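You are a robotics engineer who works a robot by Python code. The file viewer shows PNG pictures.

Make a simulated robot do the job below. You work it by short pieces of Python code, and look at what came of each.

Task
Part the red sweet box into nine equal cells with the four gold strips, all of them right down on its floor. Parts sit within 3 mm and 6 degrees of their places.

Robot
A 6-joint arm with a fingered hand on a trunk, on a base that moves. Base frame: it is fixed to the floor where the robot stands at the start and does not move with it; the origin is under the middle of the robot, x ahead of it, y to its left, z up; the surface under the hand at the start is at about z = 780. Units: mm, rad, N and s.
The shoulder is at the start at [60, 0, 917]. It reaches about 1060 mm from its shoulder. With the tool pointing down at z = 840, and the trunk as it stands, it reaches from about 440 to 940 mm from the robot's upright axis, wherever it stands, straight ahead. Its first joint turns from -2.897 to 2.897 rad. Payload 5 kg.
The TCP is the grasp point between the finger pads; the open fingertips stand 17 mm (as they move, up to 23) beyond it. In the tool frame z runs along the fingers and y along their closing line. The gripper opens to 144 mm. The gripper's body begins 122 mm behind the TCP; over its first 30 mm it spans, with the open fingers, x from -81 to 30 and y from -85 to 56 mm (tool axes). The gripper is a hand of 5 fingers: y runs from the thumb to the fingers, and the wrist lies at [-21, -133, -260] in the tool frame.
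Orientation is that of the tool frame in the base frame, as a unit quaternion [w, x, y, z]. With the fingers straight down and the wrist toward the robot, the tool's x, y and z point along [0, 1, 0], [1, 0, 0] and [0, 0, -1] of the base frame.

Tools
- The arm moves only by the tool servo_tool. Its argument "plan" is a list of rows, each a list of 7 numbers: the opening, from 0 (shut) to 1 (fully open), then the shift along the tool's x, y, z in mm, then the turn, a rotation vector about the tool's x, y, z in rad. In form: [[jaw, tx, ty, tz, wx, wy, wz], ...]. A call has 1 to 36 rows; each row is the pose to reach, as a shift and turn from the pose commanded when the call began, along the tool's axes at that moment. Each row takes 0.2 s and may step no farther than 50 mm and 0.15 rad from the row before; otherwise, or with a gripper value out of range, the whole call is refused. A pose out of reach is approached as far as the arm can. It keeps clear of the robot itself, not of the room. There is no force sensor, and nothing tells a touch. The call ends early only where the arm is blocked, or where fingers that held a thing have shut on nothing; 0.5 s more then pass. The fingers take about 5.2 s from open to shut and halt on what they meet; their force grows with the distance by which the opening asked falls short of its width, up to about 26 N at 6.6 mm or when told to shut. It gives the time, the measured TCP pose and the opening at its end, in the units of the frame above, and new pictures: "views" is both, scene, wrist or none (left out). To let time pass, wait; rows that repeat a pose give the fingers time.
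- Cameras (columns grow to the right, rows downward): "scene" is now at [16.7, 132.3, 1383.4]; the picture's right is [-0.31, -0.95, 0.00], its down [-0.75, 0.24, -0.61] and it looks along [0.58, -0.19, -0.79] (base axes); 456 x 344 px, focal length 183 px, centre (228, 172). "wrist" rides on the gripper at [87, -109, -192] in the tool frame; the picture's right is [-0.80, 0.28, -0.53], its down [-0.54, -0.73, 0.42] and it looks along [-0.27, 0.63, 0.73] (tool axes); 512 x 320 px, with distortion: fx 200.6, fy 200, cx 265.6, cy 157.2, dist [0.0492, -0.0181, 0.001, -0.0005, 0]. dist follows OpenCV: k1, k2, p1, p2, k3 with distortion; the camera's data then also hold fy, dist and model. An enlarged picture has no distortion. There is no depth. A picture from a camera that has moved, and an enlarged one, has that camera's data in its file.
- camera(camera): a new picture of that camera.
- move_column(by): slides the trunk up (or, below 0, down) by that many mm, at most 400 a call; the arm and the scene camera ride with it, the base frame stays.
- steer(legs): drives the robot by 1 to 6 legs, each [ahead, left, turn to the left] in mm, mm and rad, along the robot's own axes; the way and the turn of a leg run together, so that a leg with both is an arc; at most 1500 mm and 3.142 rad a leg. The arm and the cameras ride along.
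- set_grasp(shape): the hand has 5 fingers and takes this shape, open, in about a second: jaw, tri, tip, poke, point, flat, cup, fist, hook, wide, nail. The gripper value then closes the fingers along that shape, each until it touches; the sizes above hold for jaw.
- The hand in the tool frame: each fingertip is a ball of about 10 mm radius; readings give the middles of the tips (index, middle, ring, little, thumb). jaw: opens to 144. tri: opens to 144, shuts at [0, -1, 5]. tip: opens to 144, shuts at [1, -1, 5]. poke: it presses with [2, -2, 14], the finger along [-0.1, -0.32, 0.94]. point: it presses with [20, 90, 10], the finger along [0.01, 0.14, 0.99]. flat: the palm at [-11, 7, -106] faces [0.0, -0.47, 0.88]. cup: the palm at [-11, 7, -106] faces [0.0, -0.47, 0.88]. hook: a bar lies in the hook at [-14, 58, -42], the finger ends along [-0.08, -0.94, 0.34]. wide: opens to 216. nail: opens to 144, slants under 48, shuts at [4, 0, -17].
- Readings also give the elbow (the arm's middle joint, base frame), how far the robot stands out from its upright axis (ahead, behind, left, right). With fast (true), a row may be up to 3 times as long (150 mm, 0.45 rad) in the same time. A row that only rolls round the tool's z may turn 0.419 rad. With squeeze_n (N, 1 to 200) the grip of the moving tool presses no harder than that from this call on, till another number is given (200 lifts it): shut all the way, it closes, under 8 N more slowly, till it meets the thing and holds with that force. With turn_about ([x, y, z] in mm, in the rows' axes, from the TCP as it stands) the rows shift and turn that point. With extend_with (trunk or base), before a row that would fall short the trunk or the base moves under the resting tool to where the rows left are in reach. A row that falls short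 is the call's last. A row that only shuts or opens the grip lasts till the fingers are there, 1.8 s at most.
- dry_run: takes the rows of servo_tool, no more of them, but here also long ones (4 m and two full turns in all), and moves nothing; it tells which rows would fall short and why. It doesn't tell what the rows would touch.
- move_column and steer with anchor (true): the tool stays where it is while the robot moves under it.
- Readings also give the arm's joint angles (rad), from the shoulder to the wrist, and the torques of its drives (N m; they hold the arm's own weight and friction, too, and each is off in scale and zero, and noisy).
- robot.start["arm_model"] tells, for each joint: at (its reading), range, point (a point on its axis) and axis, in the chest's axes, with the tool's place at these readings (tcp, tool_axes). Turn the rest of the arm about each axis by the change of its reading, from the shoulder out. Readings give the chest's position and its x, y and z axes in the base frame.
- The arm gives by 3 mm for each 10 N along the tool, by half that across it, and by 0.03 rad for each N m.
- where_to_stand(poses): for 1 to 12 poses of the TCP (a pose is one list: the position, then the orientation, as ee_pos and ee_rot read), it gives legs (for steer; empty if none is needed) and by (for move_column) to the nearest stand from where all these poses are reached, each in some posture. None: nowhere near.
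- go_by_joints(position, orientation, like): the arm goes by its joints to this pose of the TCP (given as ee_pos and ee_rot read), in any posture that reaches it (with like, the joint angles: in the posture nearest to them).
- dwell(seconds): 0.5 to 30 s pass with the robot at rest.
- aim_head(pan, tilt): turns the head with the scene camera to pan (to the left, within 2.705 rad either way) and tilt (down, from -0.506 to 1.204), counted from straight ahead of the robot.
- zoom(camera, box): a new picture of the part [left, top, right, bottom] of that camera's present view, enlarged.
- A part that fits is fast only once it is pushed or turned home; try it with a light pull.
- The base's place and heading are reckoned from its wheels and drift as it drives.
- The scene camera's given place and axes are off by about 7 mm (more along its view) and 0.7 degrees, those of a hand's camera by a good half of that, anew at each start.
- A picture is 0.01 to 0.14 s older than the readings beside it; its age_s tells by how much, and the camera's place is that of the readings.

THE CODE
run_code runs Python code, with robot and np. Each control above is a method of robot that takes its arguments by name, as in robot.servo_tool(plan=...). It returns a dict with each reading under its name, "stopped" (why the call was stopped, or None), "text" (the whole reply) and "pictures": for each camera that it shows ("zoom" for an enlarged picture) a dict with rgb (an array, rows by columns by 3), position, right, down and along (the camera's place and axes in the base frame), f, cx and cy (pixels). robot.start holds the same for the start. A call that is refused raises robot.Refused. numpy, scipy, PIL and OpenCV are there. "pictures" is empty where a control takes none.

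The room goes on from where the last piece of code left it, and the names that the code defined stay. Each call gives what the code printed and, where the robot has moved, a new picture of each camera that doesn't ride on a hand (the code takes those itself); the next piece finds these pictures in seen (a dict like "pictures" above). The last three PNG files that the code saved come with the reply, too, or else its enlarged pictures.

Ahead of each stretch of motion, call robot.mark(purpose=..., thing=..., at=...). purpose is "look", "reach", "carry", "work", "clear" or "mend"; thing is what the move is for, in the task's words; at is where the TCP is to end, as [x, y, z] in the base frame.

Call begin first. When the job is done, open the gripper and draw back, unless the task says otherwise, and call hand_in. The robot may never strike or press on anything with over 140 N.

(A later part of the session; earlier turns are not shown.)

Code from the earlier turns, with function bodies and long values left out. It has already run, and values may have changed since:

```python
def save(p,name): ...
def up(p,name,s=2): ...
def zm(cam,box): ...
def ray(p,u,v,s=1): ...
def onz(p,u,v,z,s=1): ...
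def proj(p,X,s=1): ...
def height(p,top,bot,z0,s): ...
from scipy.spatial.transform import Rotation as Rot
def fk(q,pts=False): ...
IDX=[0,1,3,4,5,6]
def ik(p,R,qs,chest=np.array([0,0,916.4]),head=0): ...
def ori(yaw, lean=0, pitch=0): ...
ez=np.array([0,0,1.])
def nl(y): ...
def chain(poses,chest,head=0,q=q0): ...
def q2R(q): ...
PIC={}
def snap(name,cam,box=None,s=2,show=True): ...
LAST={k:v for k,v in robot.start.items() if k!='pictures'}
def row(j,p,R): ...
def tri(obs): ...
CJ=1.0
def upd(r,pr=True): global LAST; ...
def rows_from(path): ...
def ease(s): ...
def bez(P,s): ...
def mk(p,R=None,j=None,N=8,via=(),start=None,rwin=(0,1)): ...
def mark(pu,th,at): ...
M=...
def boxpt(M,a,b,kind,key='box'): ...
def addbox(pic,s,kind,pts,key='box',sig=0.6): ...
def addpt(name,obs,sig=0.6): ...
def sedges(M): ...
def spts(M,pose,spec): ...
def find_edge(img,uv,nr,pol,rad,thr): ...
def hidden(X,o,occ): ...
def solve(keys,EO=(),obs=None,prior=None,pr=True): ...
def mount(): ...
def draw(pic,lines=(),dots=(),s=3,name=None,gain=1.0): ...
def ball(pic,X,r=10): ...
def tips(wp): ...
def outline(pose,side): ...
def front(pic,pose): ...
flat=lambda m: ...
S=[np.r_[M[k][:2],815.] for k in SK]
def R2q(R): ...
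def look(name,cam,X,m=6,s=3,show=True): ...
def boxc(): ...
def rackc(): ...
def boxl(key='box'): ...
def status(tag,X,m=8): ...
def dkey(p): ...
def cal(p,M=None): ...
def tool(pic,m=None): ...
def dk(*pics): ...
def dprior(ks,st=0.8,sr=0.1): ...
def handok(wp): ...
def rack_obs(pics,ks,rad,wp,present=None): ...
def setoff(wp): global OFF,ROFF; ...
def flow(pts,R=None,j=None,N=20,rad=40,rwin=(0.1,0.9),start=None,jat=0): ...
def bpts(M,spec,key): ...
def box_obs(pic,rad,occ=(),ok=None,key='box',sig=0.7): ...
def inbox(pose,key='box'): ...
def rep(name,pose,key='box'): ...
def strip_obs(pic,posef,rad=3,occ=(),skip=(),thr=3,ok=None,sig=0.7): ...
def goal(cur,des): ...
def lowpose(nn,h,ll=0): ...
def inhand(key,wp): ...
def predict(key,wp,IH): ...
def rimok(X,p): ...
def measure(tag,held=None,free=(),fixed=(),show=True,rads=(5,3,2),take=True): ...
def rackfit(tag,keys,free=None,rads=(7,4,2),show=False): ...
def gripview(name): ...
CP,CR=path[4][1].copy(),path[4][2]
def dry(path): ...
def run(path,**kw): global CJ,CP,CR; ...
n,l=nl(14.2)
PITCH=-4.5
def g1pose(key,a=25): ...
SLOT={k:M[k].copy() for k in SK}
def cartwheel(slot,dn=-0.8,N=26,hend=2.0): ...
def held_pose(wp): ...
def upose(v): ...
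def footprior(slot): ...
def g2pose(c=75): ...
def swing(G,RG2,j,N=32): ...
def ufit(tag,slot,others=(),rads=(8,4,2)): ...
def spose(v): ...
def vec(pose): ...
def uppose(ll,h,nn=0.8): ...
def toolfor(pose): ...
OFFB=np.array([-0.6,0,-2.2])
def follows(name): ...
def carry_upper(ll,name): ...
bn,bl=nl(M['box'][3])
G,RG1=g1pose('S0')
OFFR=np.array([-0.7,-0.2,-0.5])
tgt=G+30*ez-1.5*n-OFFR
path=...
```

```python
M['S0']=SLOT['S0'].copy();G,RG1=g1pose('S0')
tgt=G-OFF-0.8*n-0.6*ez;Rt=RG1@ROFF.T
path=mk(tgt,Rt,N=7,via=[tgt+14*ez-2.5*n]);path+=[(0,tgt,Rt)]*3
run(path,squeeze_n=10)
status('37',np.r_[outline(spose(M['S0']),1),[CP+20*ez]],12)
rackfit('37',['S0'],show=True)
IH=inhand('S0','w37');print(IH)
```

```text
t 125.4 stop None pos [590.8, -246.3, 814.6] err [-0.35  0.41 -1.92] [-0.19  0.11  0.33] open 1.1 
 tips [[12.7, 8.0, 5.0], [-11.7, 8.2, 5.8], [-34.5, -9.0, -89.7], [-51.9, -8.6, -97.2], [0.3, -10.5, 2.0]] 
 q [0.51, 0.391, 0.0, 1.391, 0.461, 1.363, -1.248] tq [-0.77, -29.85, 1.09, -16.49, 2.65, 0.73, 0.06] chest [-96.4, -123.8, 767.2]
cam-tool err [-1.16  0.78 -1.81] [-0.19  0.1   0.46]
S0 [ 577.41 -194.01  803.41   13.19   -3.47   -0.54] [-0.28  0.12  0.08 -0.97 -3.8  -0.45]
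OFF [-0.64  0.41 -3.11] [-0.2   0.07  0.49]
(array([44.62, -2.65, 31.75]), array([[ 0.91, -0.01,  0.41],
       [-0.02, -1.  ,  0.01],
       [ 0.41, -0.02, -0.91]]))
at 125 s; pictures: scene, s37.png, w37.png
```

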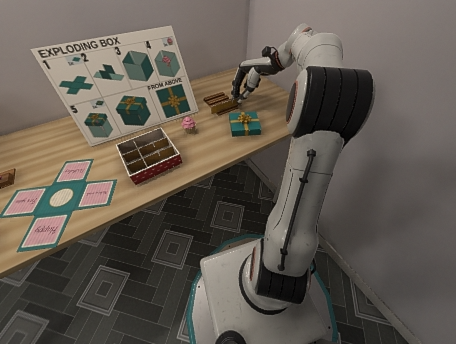

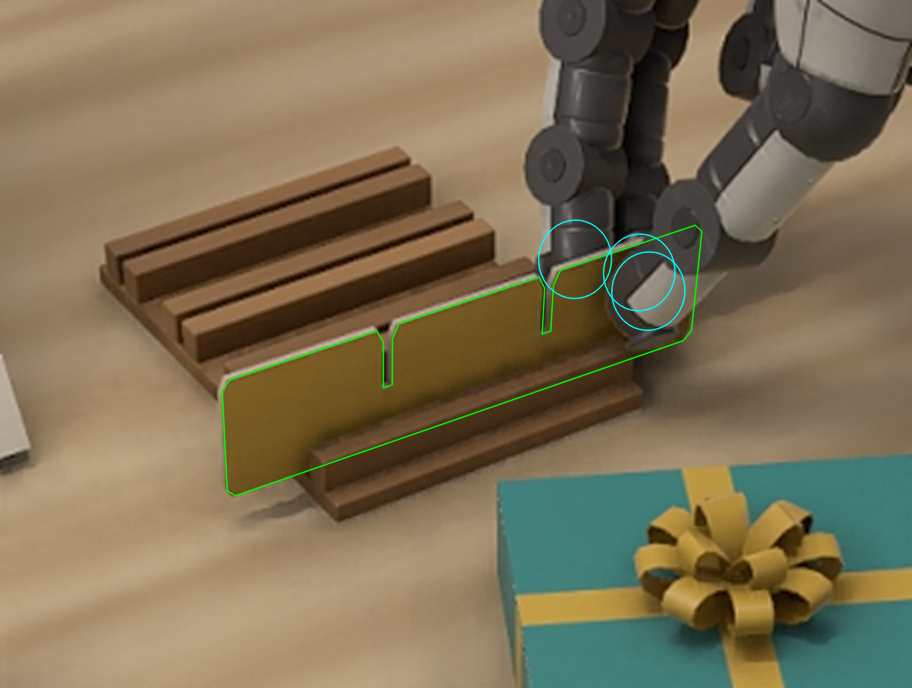

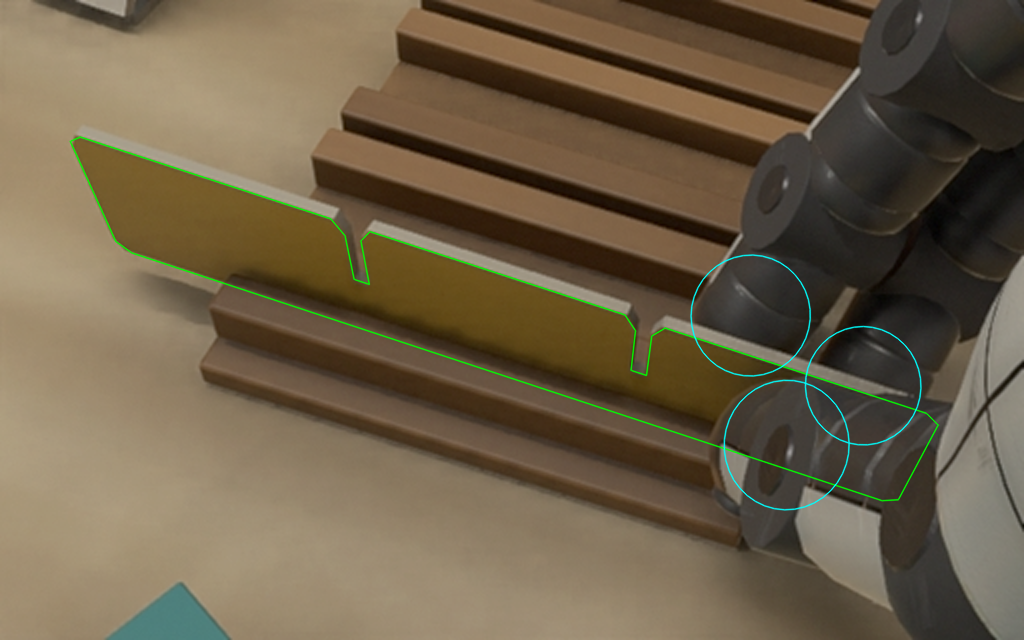

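```python
path=cartwheel(SLOT['S0'],dn=-0.8,hend=1.2)
def twist(path,deg):
    out=[]
    for i,(j,p,R) in enumerate(path):
        c=p+R@IH[0];u=R@IH[1][:,0];D=Rot.from_rotvec(np.radians(deg)*ease((i+1)/len(path))*u).as_matrix();out.append((j,c+D@(p-c),D@R))
    return out
path=twist(path,2.2);e=path[-1];Q=e[2]@IH[1];c=e[1]+OFF+e[2]@IH[0];ft=c+74.5*Q[:,0]
print('twist',np.degrees(Q[:,2]@n),'lean',np.degrees(Q[:,0]@n),np.degrees(Q[:,0]@l),'foot',(ft-S[0])@n,(ft-S[0])@l,ft[2]);t=dry(path);print(t)
assert t.startswith('every') and abs(np.degrees(Q[:,2]@n))<2
mark('work','fourth gold strip',e[1]);run(path)
snap('w38a','wrist',show=False);P=held_pose('w38a')
look('w38','wrist',np.r_[outline(P,1),[CP+20*ez]],14,show=False);draw('w38',[(front('w38',P),(0,255,0))],s=2,gain=1.3)
foot=P[0]+74.5*P[1][:,0];print((foot-S[0])@n,(foot-S[0])@l,foot[2],np.degrees(P[1][:,0]@n),np.degrees(P[1][:,0]@l))
look('w38f','wrist',[foot+20*l,foot-20*l,foot+20*ez],14,show=False);draw('w38f',s=2,gain=1.7)
```

```text
twist -1.2954728613665814 lean 0.4616444379777207 0.4376880847209186 foot -0.546203415440349 34.68436456133732 786.2399037482852
every row is in reach
t 131.9 stop None pos [566.5, -151.6, 916.5] err [-0.25  0.3  -1.24] [-0.08  0.28  0.28] open 1.0 
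 tips [[12.7, 8.0, 5.0], [-11.7, 8.2, 5.8], [-35.4, -6.2, -93.0], [-52.4, -7.6, -99.7], [0.0, -11.2, 3.1]] 
 q [-0.351, -0.028, 0.0, 1.89, -1.667, 1.044, 0.143] tq [-0.8, -20.1, 0.88, -18.01, -2.29, -0.62, 0.13] chest [-96.4, -123.1, 767.8]
0.33830429590500005 34.617797712482755 787.1296124049704 0.8144111547432094 0.5268280191355244
at 132 s; pictures: scene, w38.png, w38f.png
```

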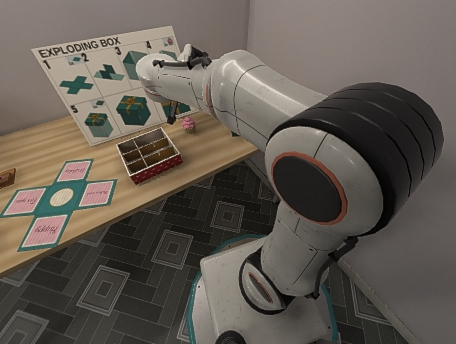

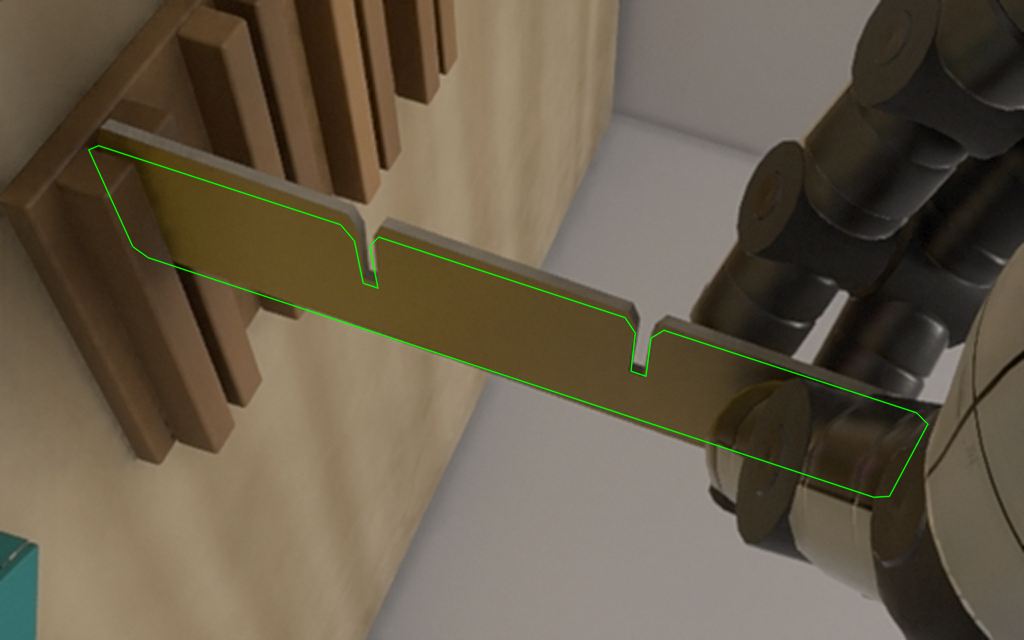

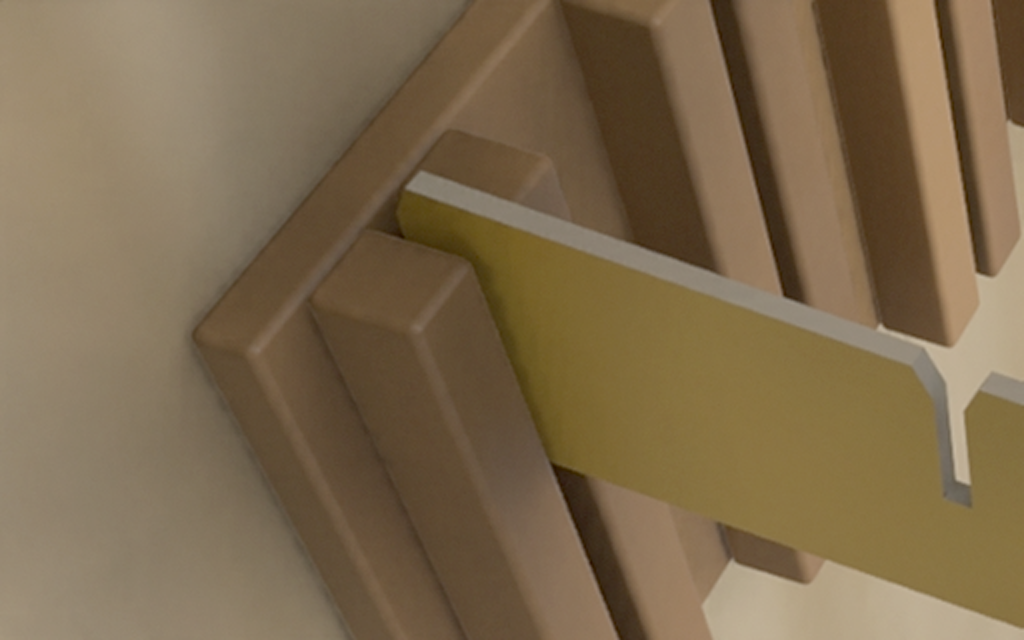

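```python
p=CP-1.3*ez-2.5*l
mark('clear','fourth gold strip',p)
run(mk(p,N=2)+[(0.33,p,CR)])
look('w39','wrist',np.r_[outline(P,1),[CP+20*ez]],14,show=False)
draw('w39',[(front('w39',P),(0,255,0))],[proj(cal(PIC['w39']),M[k])[0] for k in('pRL','pRR','pRa')],s=3,gain=1.3)
```

```text
t 134.2 stop None pos [567.5, -154.8, 914.7] err [ 0.14 -0.47 -1.74] [-0.08  0.28  0.28] open 50.1 
 tips [[11.5, 33.8, 5.5], [-12.0, 33.9, 4.4], [-34.8, -9.5, -78.4], [-52.0, -10.7, -88.6], [0.4, -35.6, 4.1]] 
 q [-0.344, -0.03, 0.0, 1.895, -1.669, 1.037, 0.148] tq [-1.06, -19.83, 1.36, -18.12, -2.39, -0.41, 0.18] chest [-96.4, -123.1, 767.8]
at 134 s; pictures: scene, w39.png
```

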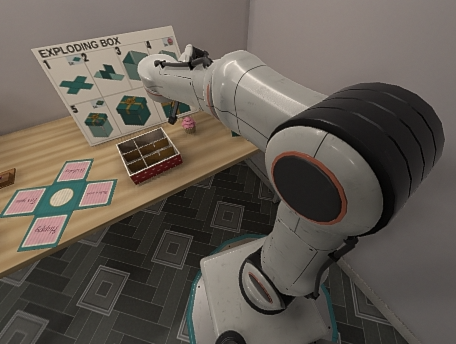

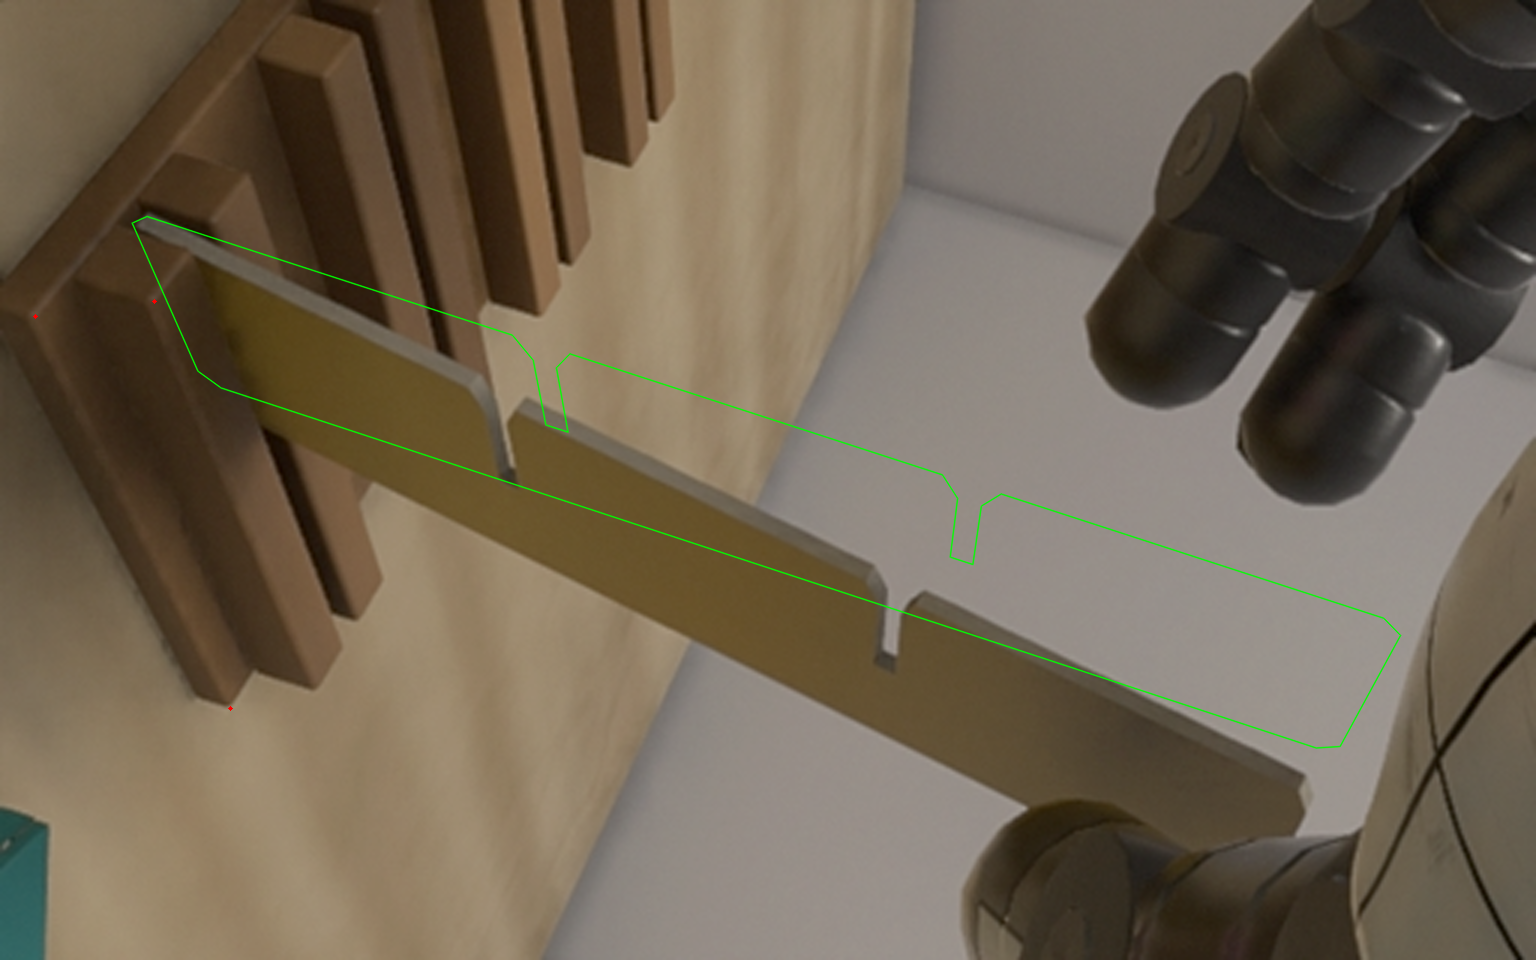

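```python
ft=np.r_[SLOT['S0'][:2],785.2]+33*l+0.8*n
M['U']=np.r_[ft+74.5*(np.cos(.16)*ez-np.sin(.16)*n),0,-9.2,0];ks=dk('w39')
o_=[('w39',3,(33,315),lambda M:M['pRL'],1),('w39',3,(153,299),lambda M:M['pRa'],1),('w39',3,(228,706),lambda M:M['pRR'],1)]
for rad in(12,6,2):
    E=[strip_obs('w39',lambda M:upose(M['U']),rad,ok=lambda X,p:X[2]>799)]
    solve(['U']+ks,E,o_,lambda m:np.r_[footprior(SLOT['S0'])(m),dprior(ks)(m)],pr=rad==2)
C,Q=upose(M['U']);print('tips in strip frame',(tips('w39')[[0,1,4]]-C)@Q)
draw('w39',[(front('w39',(C,Q)),(0,255,0))],s=2,gain=1.3)
```

```text
rms 0.56 med 0.13 96
U [ 560.36 -168.84  858.3    -0.02   -9.2     0.09] +- [0.57 0.69 0.41 0.28 0.17 0.16]
d_wrist_134.2 [-0.42  0.32  0.57  0.    0.01 -0.  ] +- [0.5  0.57 0.4  0.09 0.1  0.09]
tips in strip frame [[-36.45 -49.43  12.34]
 [-57.96 -52.56   3.34]
 [-55.71  17.93   6.62]]
at 134 s; pictures: w39.png
```

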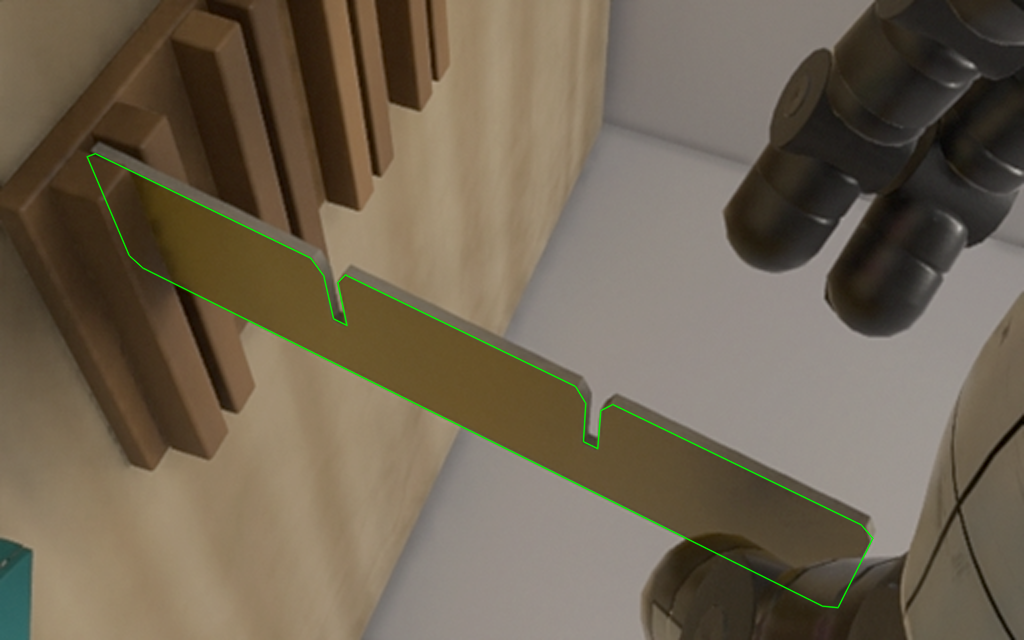

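```python
def g2pose(c=74):
    C,Q=upose(M['U']);D=Rot.from_rotvec(np.radians(M['U'][4]*0.9)*l).as_matrix();R=D@ori(14.2,-c,PITCH)
    return C-8.8*Q[:,2]+1.2*Q[:,0]-R@np.array([-0.2,-0.8,5.5]),R
G,RG2=g2pose();OFFR=np.array([-1.5,-1,-1.4])
tgt=G-OFFR+1*ez-1.5*l;top=CP+14*ez-12*l-24*n;rv=Rot.from_matrix(CR.T@RG2).as_rotvec();N=32;path=[]
for i in range(1,N+1):
    s=ease(i/N);path.append((CJ if i<N-6 else 0.14,bez([CP,top,top-10*l-4*n,tgt+55*ez-8*l-12*n,tgt],s),CR@Rot.from_rotvec(rv*s).as_matrix()))
q=np.array(LAST['joint angles']);ch=np.array(LAST['chest position']);FT=np.array(LAST['fingertips'])
for j,p,R in path[3::4]:
    q,e=ik(p,R,q,ch);W=fk(q,True)[2]+ch;O=(outline(upose(M['U']),1)-p)@R
    print(q[IDX],round(e,1),'wrist l,z',((W[5]-S[0])@l).round(),W[5][2].round(),'min z',O[:,2].min().round(),'tips off strip',((p+FT[[0,1,4]]@R.T-C)@Q[:,1]).round())
t=dry(path);print(t);assert t.startswith('every')
mark('reach','fourth gold strip',G);run(path)
status('40',np.r_[outline(upose(M['U']),1),outline(spose(SLOT['S0']),1)],10)
ufit('40',SLOT['S0'])
for pic in('s40','w40'): draw(pic,[(front(pic,upose(M['U'])),(0,255,0))]+[(ball(pic,X),(0,255,255)) for X in tips('w40')[[0,1,4]]],s=2,gain=1.3)
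```

```text
[-0.32 -0.05  1.86 -1.53  0.98  0.09] 0.0 wrist l,z 248.0 1063.0 min z -13.0 tips off strip [-48. -51.  19.]
[-0.19 -0.1   1.79 -1.06  0.85 -0.14] 0.0 wrist l,z 196.0 1114.0 min z -14.0 tips off strip [-41. -44.  26.]
[ 0.04 -0.09  1.67 -0.32  0.86 -0.63] 0.0 wrist l,z 99.0 1160.0 min z -13.0 tips off strip [-35. -36.  34.]
[ 0.31  0.03  1.54  0.24  1.16 -1.05] 0.0 wrist l,z -26.0 1159.0 min z -11.0 tips off strip [-32. -33.  37.]
[ 0.49  0.23  1.46  0.53  1.49 -1.24] 0.0 wrist l,z -138.0 1096.0 min z -20.0 tips off strip [-33. -33.  37.]
[ 0.57  0.41  1.44  0.69  1.73 -1.33] 0.0 wrist l,z -205.0 1000.0 min z -25.0 tips off strip [-35. -34.  35.]
[ 0.58  0.54  1.46  0.79  1.88 -1.38] 0.0 wrist l,z -228.0 918.0 min z -24.0 tips off strip [-36. -36.  33.]
[ 0.58  0.58  1.47  0.82  1.93 -1.4 ] 0.0 wrist l,z -231.0 887.0 min z -22.0 tips off strip [-37. -36.  33.]
every row is in reach
t 141.7 stop None pos [565.4, -183.3, 859.5] err [-0.59 -0.44 -1.77] [-0.21 -0.   -0.31] open 18.9 
 tips [[12.3, 20.6, 5.8], [-12.2, 20.6, 6.7], [-34.8, -9.5, -78.4], [-51.6, -11.5, -88.4], [-1.1, -21.5, 3.9]] 
 q [0.588, 0.585, 0.0, 1.47, 0.82, 1.93, -1.412] tq [-1.1, -31.3, 1.73, -14.25, 3.54, 2.6, -0.2] chest [-95.7, -123.4, 767.0]
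cam-tool err [ 0.69 -0.62 -2.  ] [-0.26 -0.01 -0.19]
rms 0.9 med 0.45 142
U [ 559.07 -167.09  858.95    0.01   -9.31    0.21] +- [1.05 0.98 0.46 0.14 0.16 0.31]
d_scene_141.7 [ 0.39 -0.18 -0.34 -0.01 -0.01  0.03] +- [0.88 0.75 0.77 0.09 0.07 0.08]
d_wrist_141.7 [-1.29  0.09 -0.22 -0.    0.04 -0.04] +- [1.12 0.74 0.49 0.1  0.11 0.11]
OFF [-0.6  -0.53 -2.22] [-0.29 -0.01 -0.14]
at 142 s; pictures: scene, s40.png, w40.png
```

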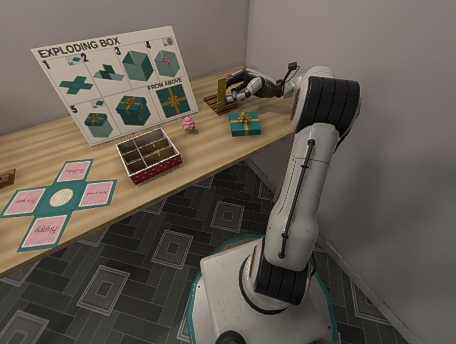

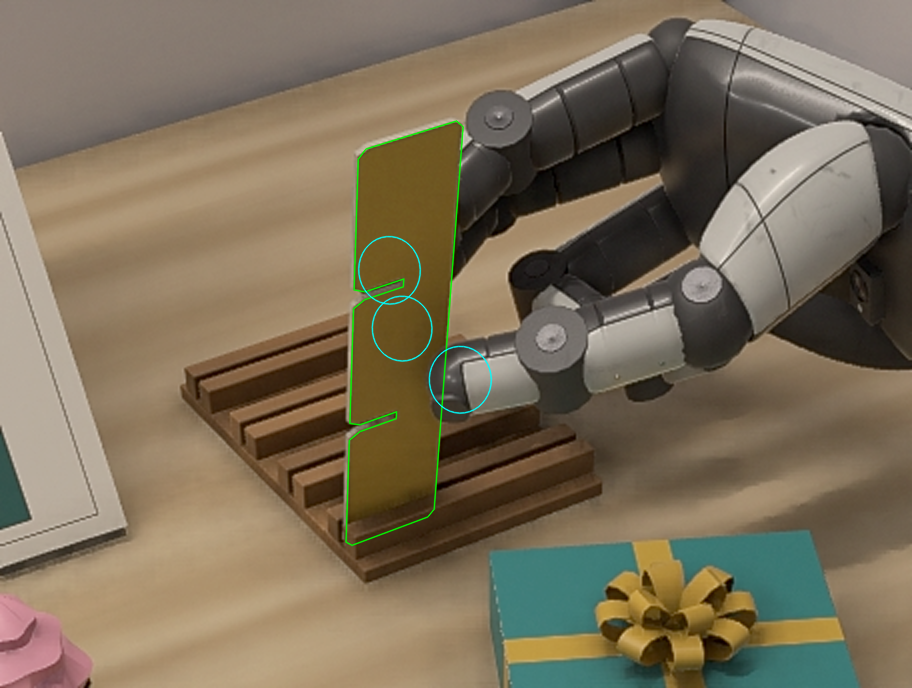

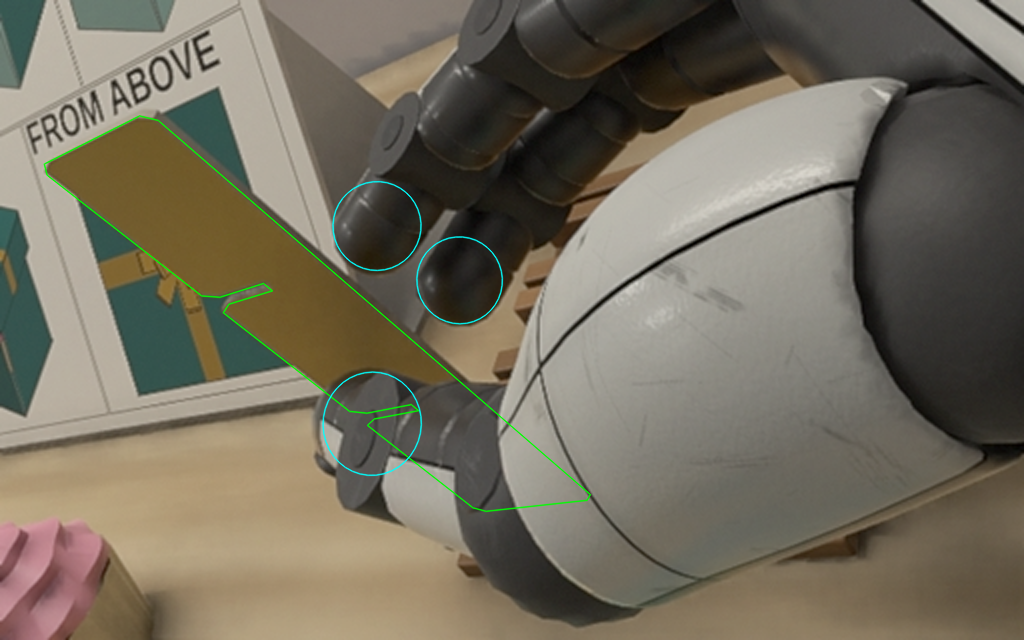

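```python
G,RG2=g2pose();tgt=G-OFF+0.7*n;print('step',CR.T@(tgt-CP))
path=mk(tgt,RG2@ROFF.T,0.09,N=4);path+=[(0,tgt,path[-1][2])]*3
run(path,squeeze_n=10)
status('41',np.r_[outline(upose(M['U']),1)],10)
IH=ufit('41',SLOT['S0']);print(IH)
F=np.array(LAST['fingertips']);sep=F[:2,1].mean()-F[4,1];print('sep',sep)
for pic in('s41','w41'): draw(pic,[(front(pic,upose(M['U'])),(0,255,0))],s=2,gain=1.3)
if sep<19.8:
    mark('carry','fourth gold strip',toolfor(uppose(-25,0))[0])
    run(mk(CP-16*upose(M['U'])[1][:,0],N=3))
    print(follows('w42'));draw('w42',[(front('w42',held_pose('w42')),(0,255,0))],s=2,gain=1.3)
```

```text
step [ 1.5  -1.25  2.89]
t 144.5 stop None pos [564.0, -179.7, 860.3] err [-0.12  0.26 -1.44] [-0.48  0.11 -0.25] open 0.1 
 tips [[12.1, 6.7, 6.5], [-13.4, 9.5, 4.8], [-35.9, -10.0, -85.6], [-51.4, -10.4, -95.2], [0.2, -11.2, 3.8]] 
 q [0.586, 0.571, 0.0, 1.489, 0.824, 1.925, -1.414] tq [-0.56, -30.89, 1.31, -14.94, 3.42, 2.54, -0.28] chest [-95.7, -123.4, 767.0]
cam-tool err [-0.37 -0.34 -1.45] [-0.55  0.05 -0.18]
rms 1.01 med 0.36 141
U [ 558.49 -167.49  858.87   -0.12   -9.88    0.29] +- [0.94 0.9  0.49 0.14 0.15 0.26]
d_scene_144.5 [ 0.25 -0.14 -0.3   0.01 -0.01  0.02] +- [0.8  0.74 0.75 0.09 0.07 0.08]
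d_wrist_144.5 [-0.89  0.05 -0.37  0.    0.06 -0.03] +- [0.98 0.73 0.51 0.1  0.12 0.1 ]
OFF [-1.26 -0.29 -1.82] [-0.57  0.06 -0.12]
(array([ 2.85, -2.34, 13.01]), array([[-0.96, -0.03,  0.27],
       [ 0.  , -1.  , -0.09],
       [ 0.27, -0.08,  0.96]]))
sep 19.299999999999997
t 145.4 stop None pos [560.3, -179.8, 875.2] err [-1.16  0.81 -2.3 ] [-0.3  -0.04 -0.31] open 0.1 
 tips [[12.1, 6.7, 6.5], [-13.4, 9.5, 4.8], [-35.7, -6.7, -92.5], [-52.2, -8.5, -100.0], [0.2, -11.2, 3.8]] 
 q [0.59, 0.546, 0.0, 1.487, 0.817, 1.934, -1.395] tq [-0.96, -30.03, 1.58, -14.34, 3.45, 2.65, -0.18] chest [-95.8, -123.4, 767.0]
cross edges found 17
True
at 145 s; pictures: scene, s41.png, w41.png, w42.png
```

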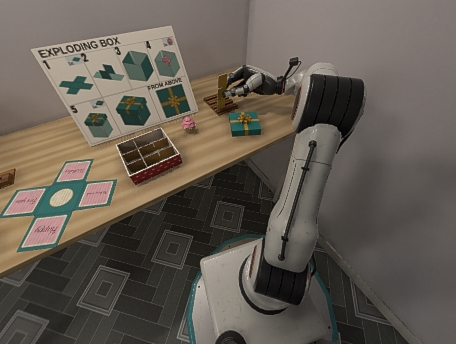

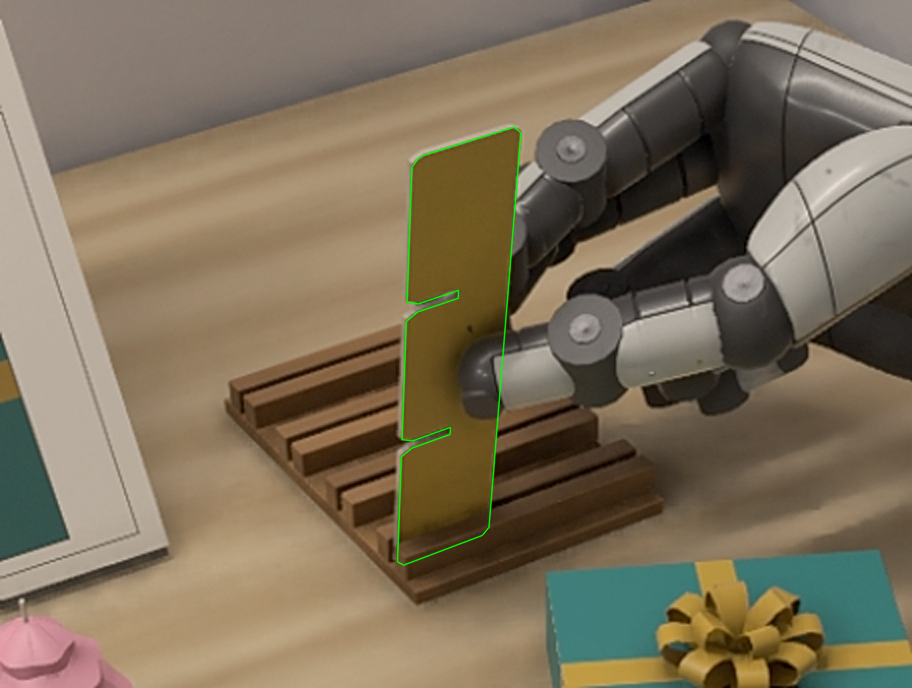

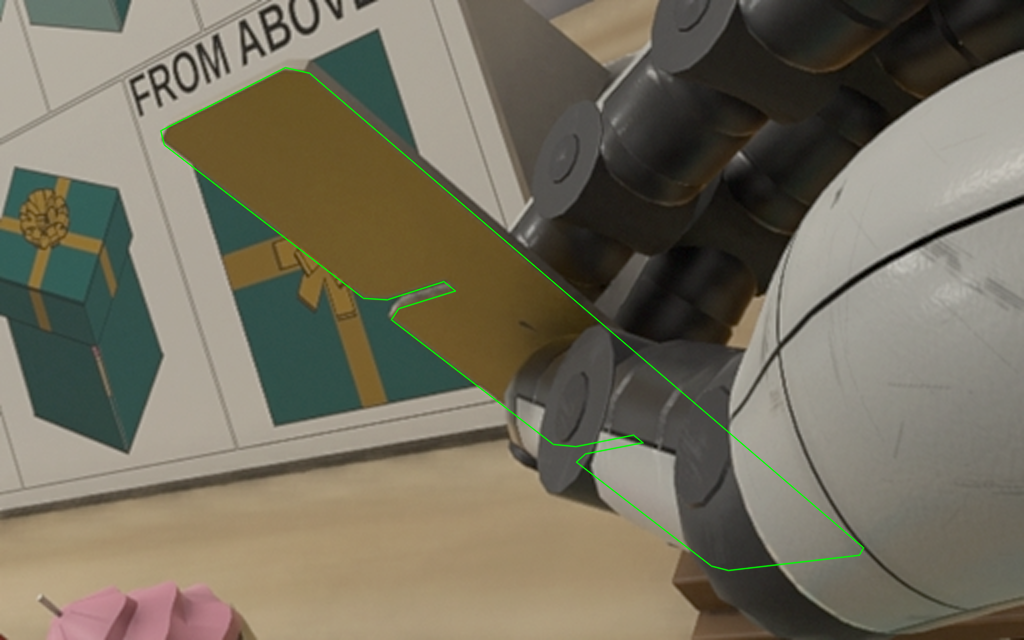

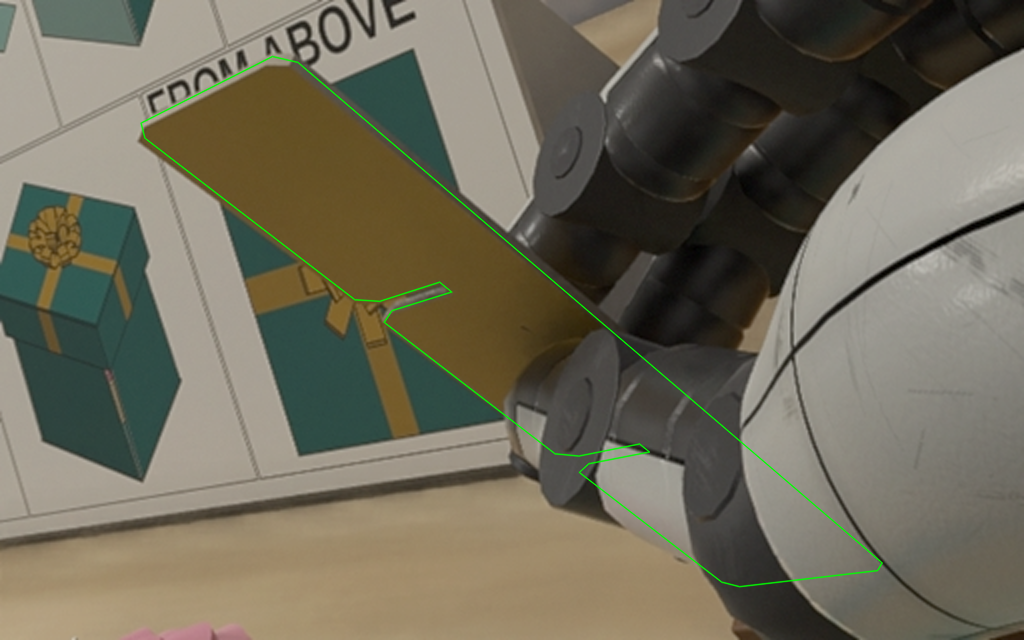

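```python
p,R=toolfor(uppose(-25.5,50));tgt=p-OFFB
path=flow([CP+80*ez,tgt+68*ez,tgt],R,N=30,rad=[55,50],rwin=(0.12,0.88))
zm_=[(outline((p+R@IH[0],R@IH[1]),1)[:,2].min().round(),((p-S[0])@l).round()) for j,p,R in path];print(zm_)
assert all(z>860 for z,L_ in zm_ if 110<L_<290) and all(z>830 for z,L_ in zm_ if L_>110) and dry(path).startswith('every')
run(path)
M['D']=vec(uppose(-25.5,50))
measure('43','D',['A','B','C'],rads=(7,4,2))
```

```text
[(np.float64(804.0), np.float64(17.0)), (np.float64(808.0), np.float64(17.0)), (np.float64(813.0), np.float64(17.0)), (np.float64(822.0), np.float64(17.0)), (np.float64(832.0), np.float64(17.0)), (np.float64(844.0), np.float64(19.0)), (np.float64(857.0), np.float64(23.0)), (np.float64(869.0), np.float64(33.0)), (np.float64(876.0), np.float64(49.0)), (np.float64(877.0), np.float64(67.0)), (np.float64(876.0), np.float64(87.0)), (np.float64(876.0), np.float64(108.0)), (np.float64(876.0), np.float64(129.0)), (np.float64(877.0), np.float64(151.0)), (np.float64(879.0), np.float64(173.0)), (np.float64(881.0), np.float64(195.0)), (np.float64(883.0), np.float64(217.0)), (np.float64(886.0), np.float64(238.0)), (np.float64(889.0), np.float64(259.0)), (np.float64(891.0), np.float64(279.0)), (np.float64(893.0), np.float64(297.0)), (np.float64(891.0), np.float64(314.0)), (np.float64(883.0), np.float64(325.0)), (np.float64(873.0), np.float64(332.0)), (np.float64(862.0), np.float64(335.0)), (np.float64(853.0), np.float64(336.0)), (np.float64(844.0), np.float64(336.0)), (np.float64(838.0), np.float64(336.0)), (np.float64(835.0), np.float64(336.0)), (np.float64(834.0), np.float64(336.0))]
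t 152.3 stop None pos [402.7, 107.9, 864.2] err [ 0.43  0.21 -0.99] [ 0.02 -0.02 -0.03] open 0.1 
 tips [[12.1, 6.7, 6.5], [-13.4, 9.5, 4.8], [-34.8, -5.5, -92.4], [-52.2, -8.5, -100.0], [0.2, -11.2, 3.8]] 
 q [-0.154, -0.038, 0.0, 1.738, 0.305, 1.604, -2.403] tq [-0.78, -17.77, 1.38, -16.73, 2.84, 1.07, -0.01] chest [-96.0, -122.5, 767.0]
box [395.51 130.78 823.9   16.28] moved [ 0.65 -0.24  0.   -0.04] rms 0.69 [50, 49, 66, 35, 11, 95, 52, 36, 102, 37, 37, 47]
D bottom mid (n,l,h) [  0.18 -24.91  49.27] top mid [  0.57 -24.71  85.37] dir deg [88.44  1.43 -0.61] tilt deg [0.61 0.33]
A bottom mid (n,l,h) [25.19 -0.72 -0.25] top mid [25.66 -0.84 35.86] dir deg [ 0.25 89.69  0.19] tilt deg [ 0.74 -0.19]
B bottom mid (n,l,h) [-24.72  -0.61  -0.4 ] top mid [-24.2   -0.68  35.7 ] dir deg [ 0.26 89.72  0.12] tilt deg [ 0.82 -0.12]
C bottom mid (n,l,h) [ 0.65 25.04  0.42] top mid [ 0.57 24.07 36.51] dir deg [89.73 -0.24  0.12] tilt deg [-0.12 -1.54]
OFF [-0.43 -0.07 -1.96] [0.05 0.02 0.08]
in hand [ 3.12 -2.02 13.91] change [0.28 0.32 0.91] [-0.1   0.7  -1.45]
at 152 s; pictures: scene, s43.png, w43.png, w43z.png
```

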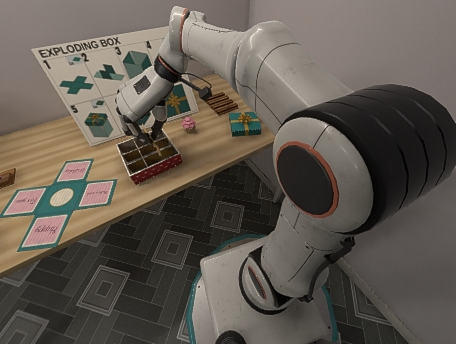

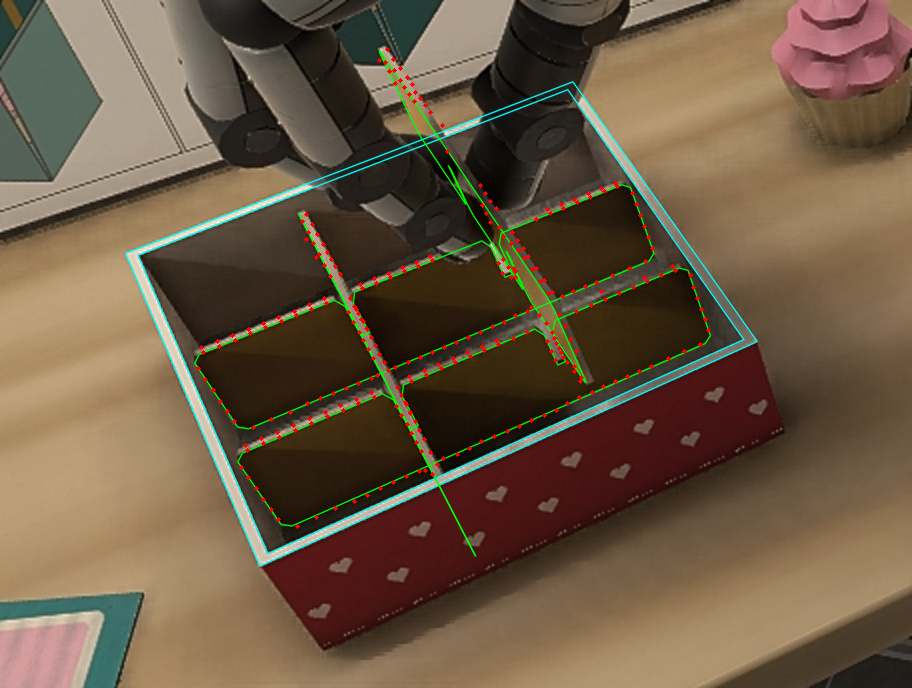

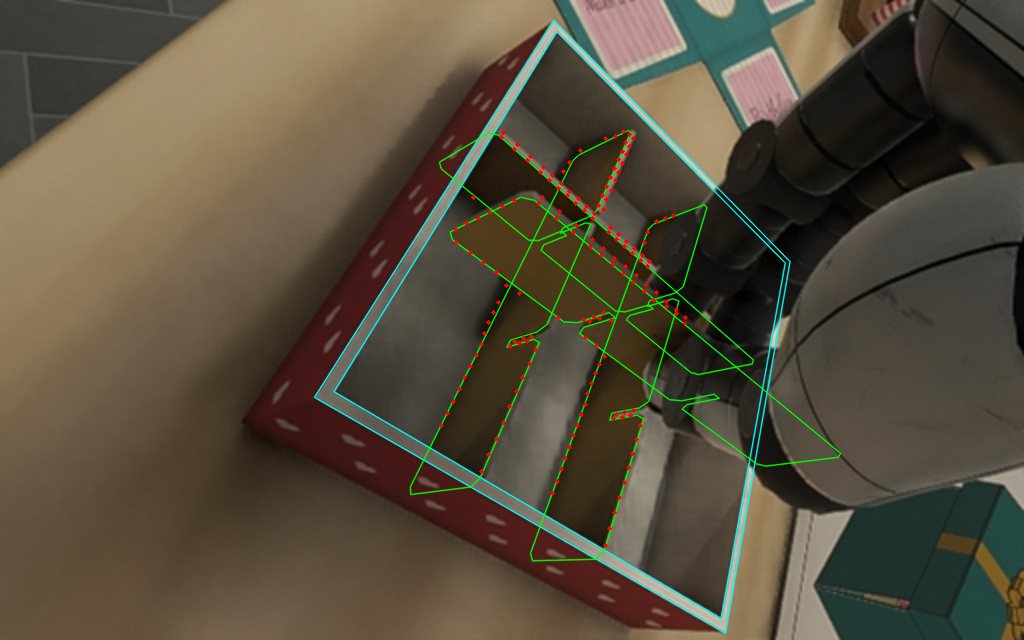

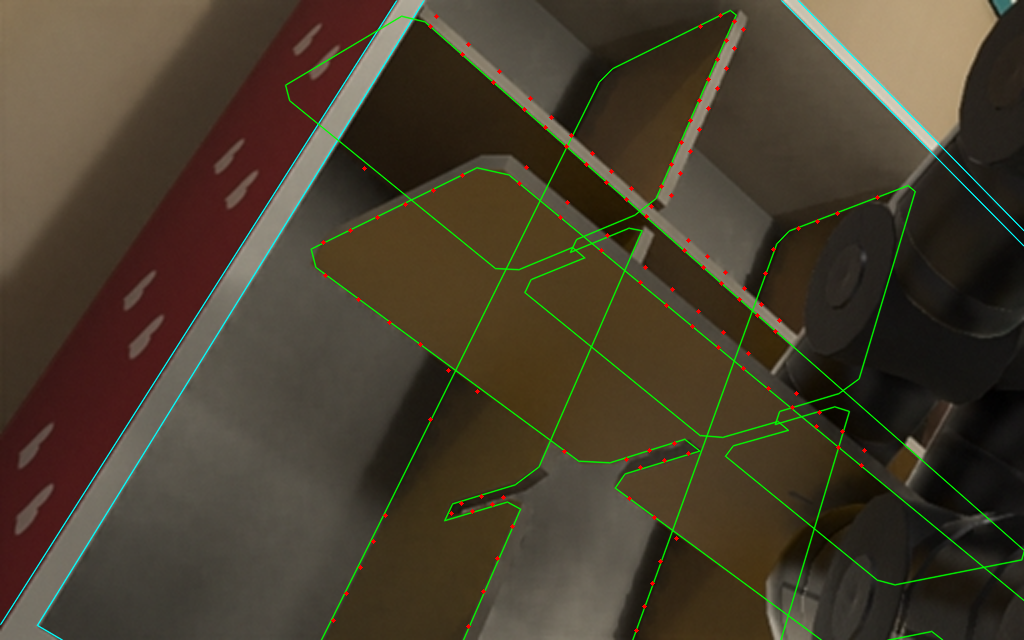

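```python
IH=inhand('D','w43')
cur=spose(M['D']+[0,0,0,0.1,0,0,0])
p1,R1=goal(cur,uppose(-25.5,45.5,0.1));p2,R2=goal(cur,uppose(-25.5,35,0.2))
path=mk(p1,R1,N=3);path+=mk(p2,R2,N=7,start=path[-1]);run(path)
measure('44','D',['A','B'],['C'])
```

```text
t 154.5 stop None pos [401.9, 108.3, 850.2] err [-0.27  1.44 -0.67] [ 0.05 -0.07  0.28] open 0.1 
 tips [[12.1, 6.7, 6.5], [-13.4, 9.5, 4.8], [-34.8, -5.5, -92.4], [-52.2, -8.5, -100.0], [0.2, -11.2, 3.8]] 
 q [-0.148, -0.058, 0.0, 1.799, 0.349, 1.532, -2.393] tq [-0.4, -18.13, 1.56, -16.86, 2.89, 0.95, 0.09] chest [-96.0, -122.5, 767.0]
box [395.38 130.76 823.9   16.27] moved [-0.13 -0.02 -0.   -0.01] rms 0.71 [49, 50, 65, 25, 8, 83, 55, 36, 99]
D bottom mid (n,l,h) [  0.06 -25.98  34.8 ] top mid [  0.04 -26.    70.91] dir deg [89.65 -0.35  0.04] tilt deg [-0.04 -0.03]
A bottom mid (n,l,h) [25.28 -0.69 -0.23] top mid [25.67 -0.79 35.88] dir deg [ 0.27 89.69  0.15] tilt deg [ 0.62 -0.16]
B bottom mid (n,l,h) [-24.72  -0.58  -0.32] top mid [-24.19  -0.69  35.78] dir deg [ 0.13 89.78  0.18] tilt deg [ 0.84 -0.18]
OFF [-0.5  -0.55 -2.21] [ 0.11 -0.1   0.37]
in hand [ 3.17 -2.02 13.8 ] change [ 0.05 -0.01 -0.12] [-0.02  0.06 -0.04]
at 155 s; pictures: scene, s44.png, w44.png, w44z.png
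```

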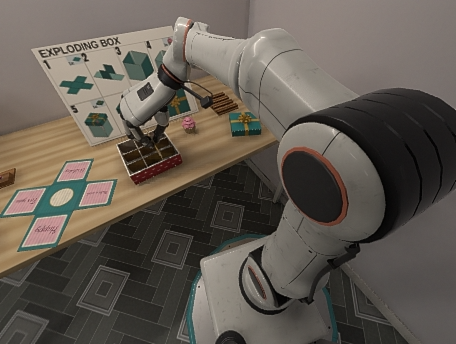

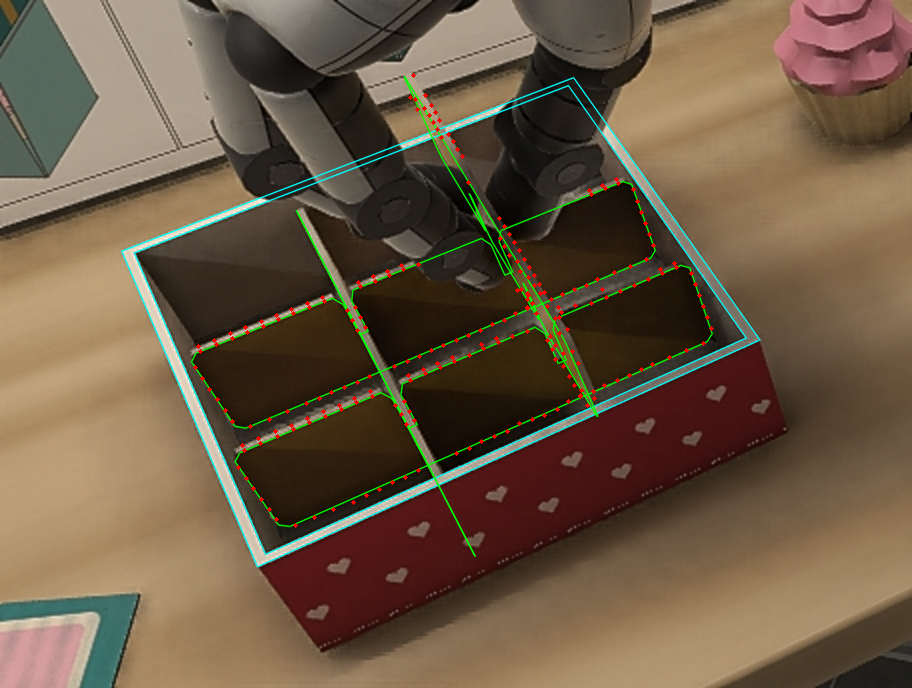

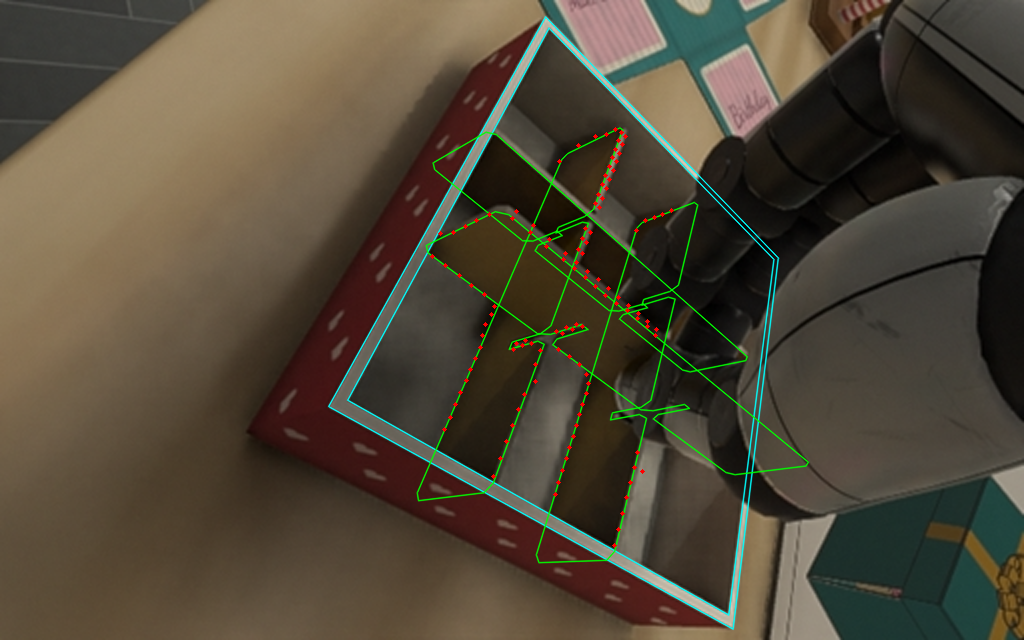

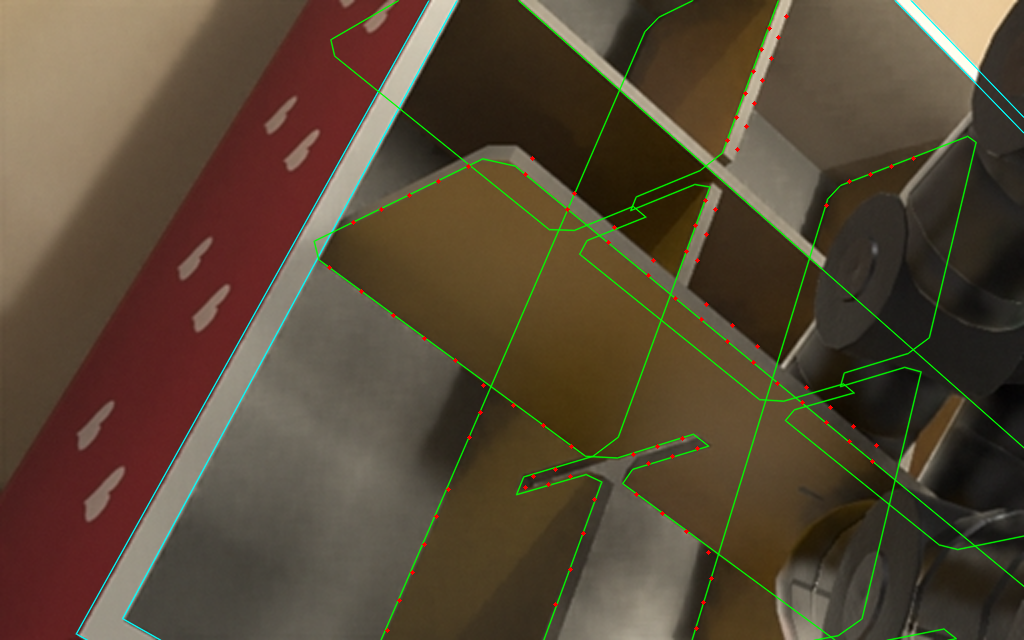

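```python
IH=inhand('D','w44')
tgt=CP-23*ez+0.7*bl+0.15*bn
mark('work','fourth gold strip',tgt)
run(mk(tgt,N=13))
measure('45','D',['A','B'],['C'],show=False)
c,R=inbox(spose(M['D']))
if c[2]-18<13.5:
    mark('clear','fourth gold strip',CP+28*ez)
    path=[(0.085,CP,CR)];path+=mk(CP+28*ez,N=6,start=path[-1]);run(path)
look('s46p','scene',boxc(),4,show=False);look('w46p','wrist',boxc(),4,show=False)
for k in('s46p','w46p'): draw(k,s=3,gain=1.6)
```

```text
t 157.3 stop None pos [401.6, 107.4, 826.1] err [-0.52 -0.17 -1.77] [ 0.05 -0.07  0.28] open 0.1 
 tips [[12.1, 6.7, 6.5], [-13.4, 9.5, 4.8], [-34.8, -5.5, -92.4], [-52.2, -8.5, -100.0], [0.2, -11.2, 3.8]] 
 q [-0.15, -0.052, 0.0, 1.848, 0.38, 1.482, -2.414] tq [-1.16, -17.74, 0.98, -16.32, 2.84, 1.0, 0.03] chest [-96.0, -122.5, 767.0]
box [395.71 130.56 823.9   16.24] moved [ 0.32 -0.2  -0.   -0.02] rms 0.55 [38, 38, 57, 12, 1, 63, 58, 35, 98]
D bottom mid (n,l,h) [ -0.03 -25.    12.02] top mid [ -0.18 -25.2   48.13] dir deg [89.52 -0.42  0.23] tilt deg [-0.24 -0.32]
A bottom mid (n,l,h) [25.36 -0.37 -0.62] top mid [26.07 -0.06 35.48] dir deg [ 1.22 88.68 -0.5 ] tilt deg [1.11 0.48]
B bottom mid (n,l,h) [-25.18   0.05  -0.12] top mid [-24.65  -0.02  35.98] dir deg [ 0.38 89.61  0.1 ] tilt deg [ 0.85 -0.11]
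OFF [-0.72 -0.65 -2.19] [ 0.08 -0.1   0.41]
in hand [ 2.95 -2.06 13.65] change [-0.22 -0.04 -0.15] [-0.22 -0.19  0.12]
t 159.8 stop None pos [402.3, 107.6, 854.6] err [ 0.18  0.03 -1.27] [ 0.15 -0.05  0.15] open 12.8 
 tips [[12.2, 16.3, 5.8], [-13.0, 15.4, 5.7], [-35.1, -10.2, -78.6], [-51.4, -12.0, -88.8], [0.0, -16.3, 4.2]] 
 q [-0.152, -0.058, 0.0, 1.785, 0.342, 1.543, -2.384] tq [-0.81, -17.69, 1.12, -17.1, 2.83, 1.0, 0.07] chest [-96.0, -122.5, 767.0]
at 160 s; pictures: scene, s46p.png, w46p.png
```

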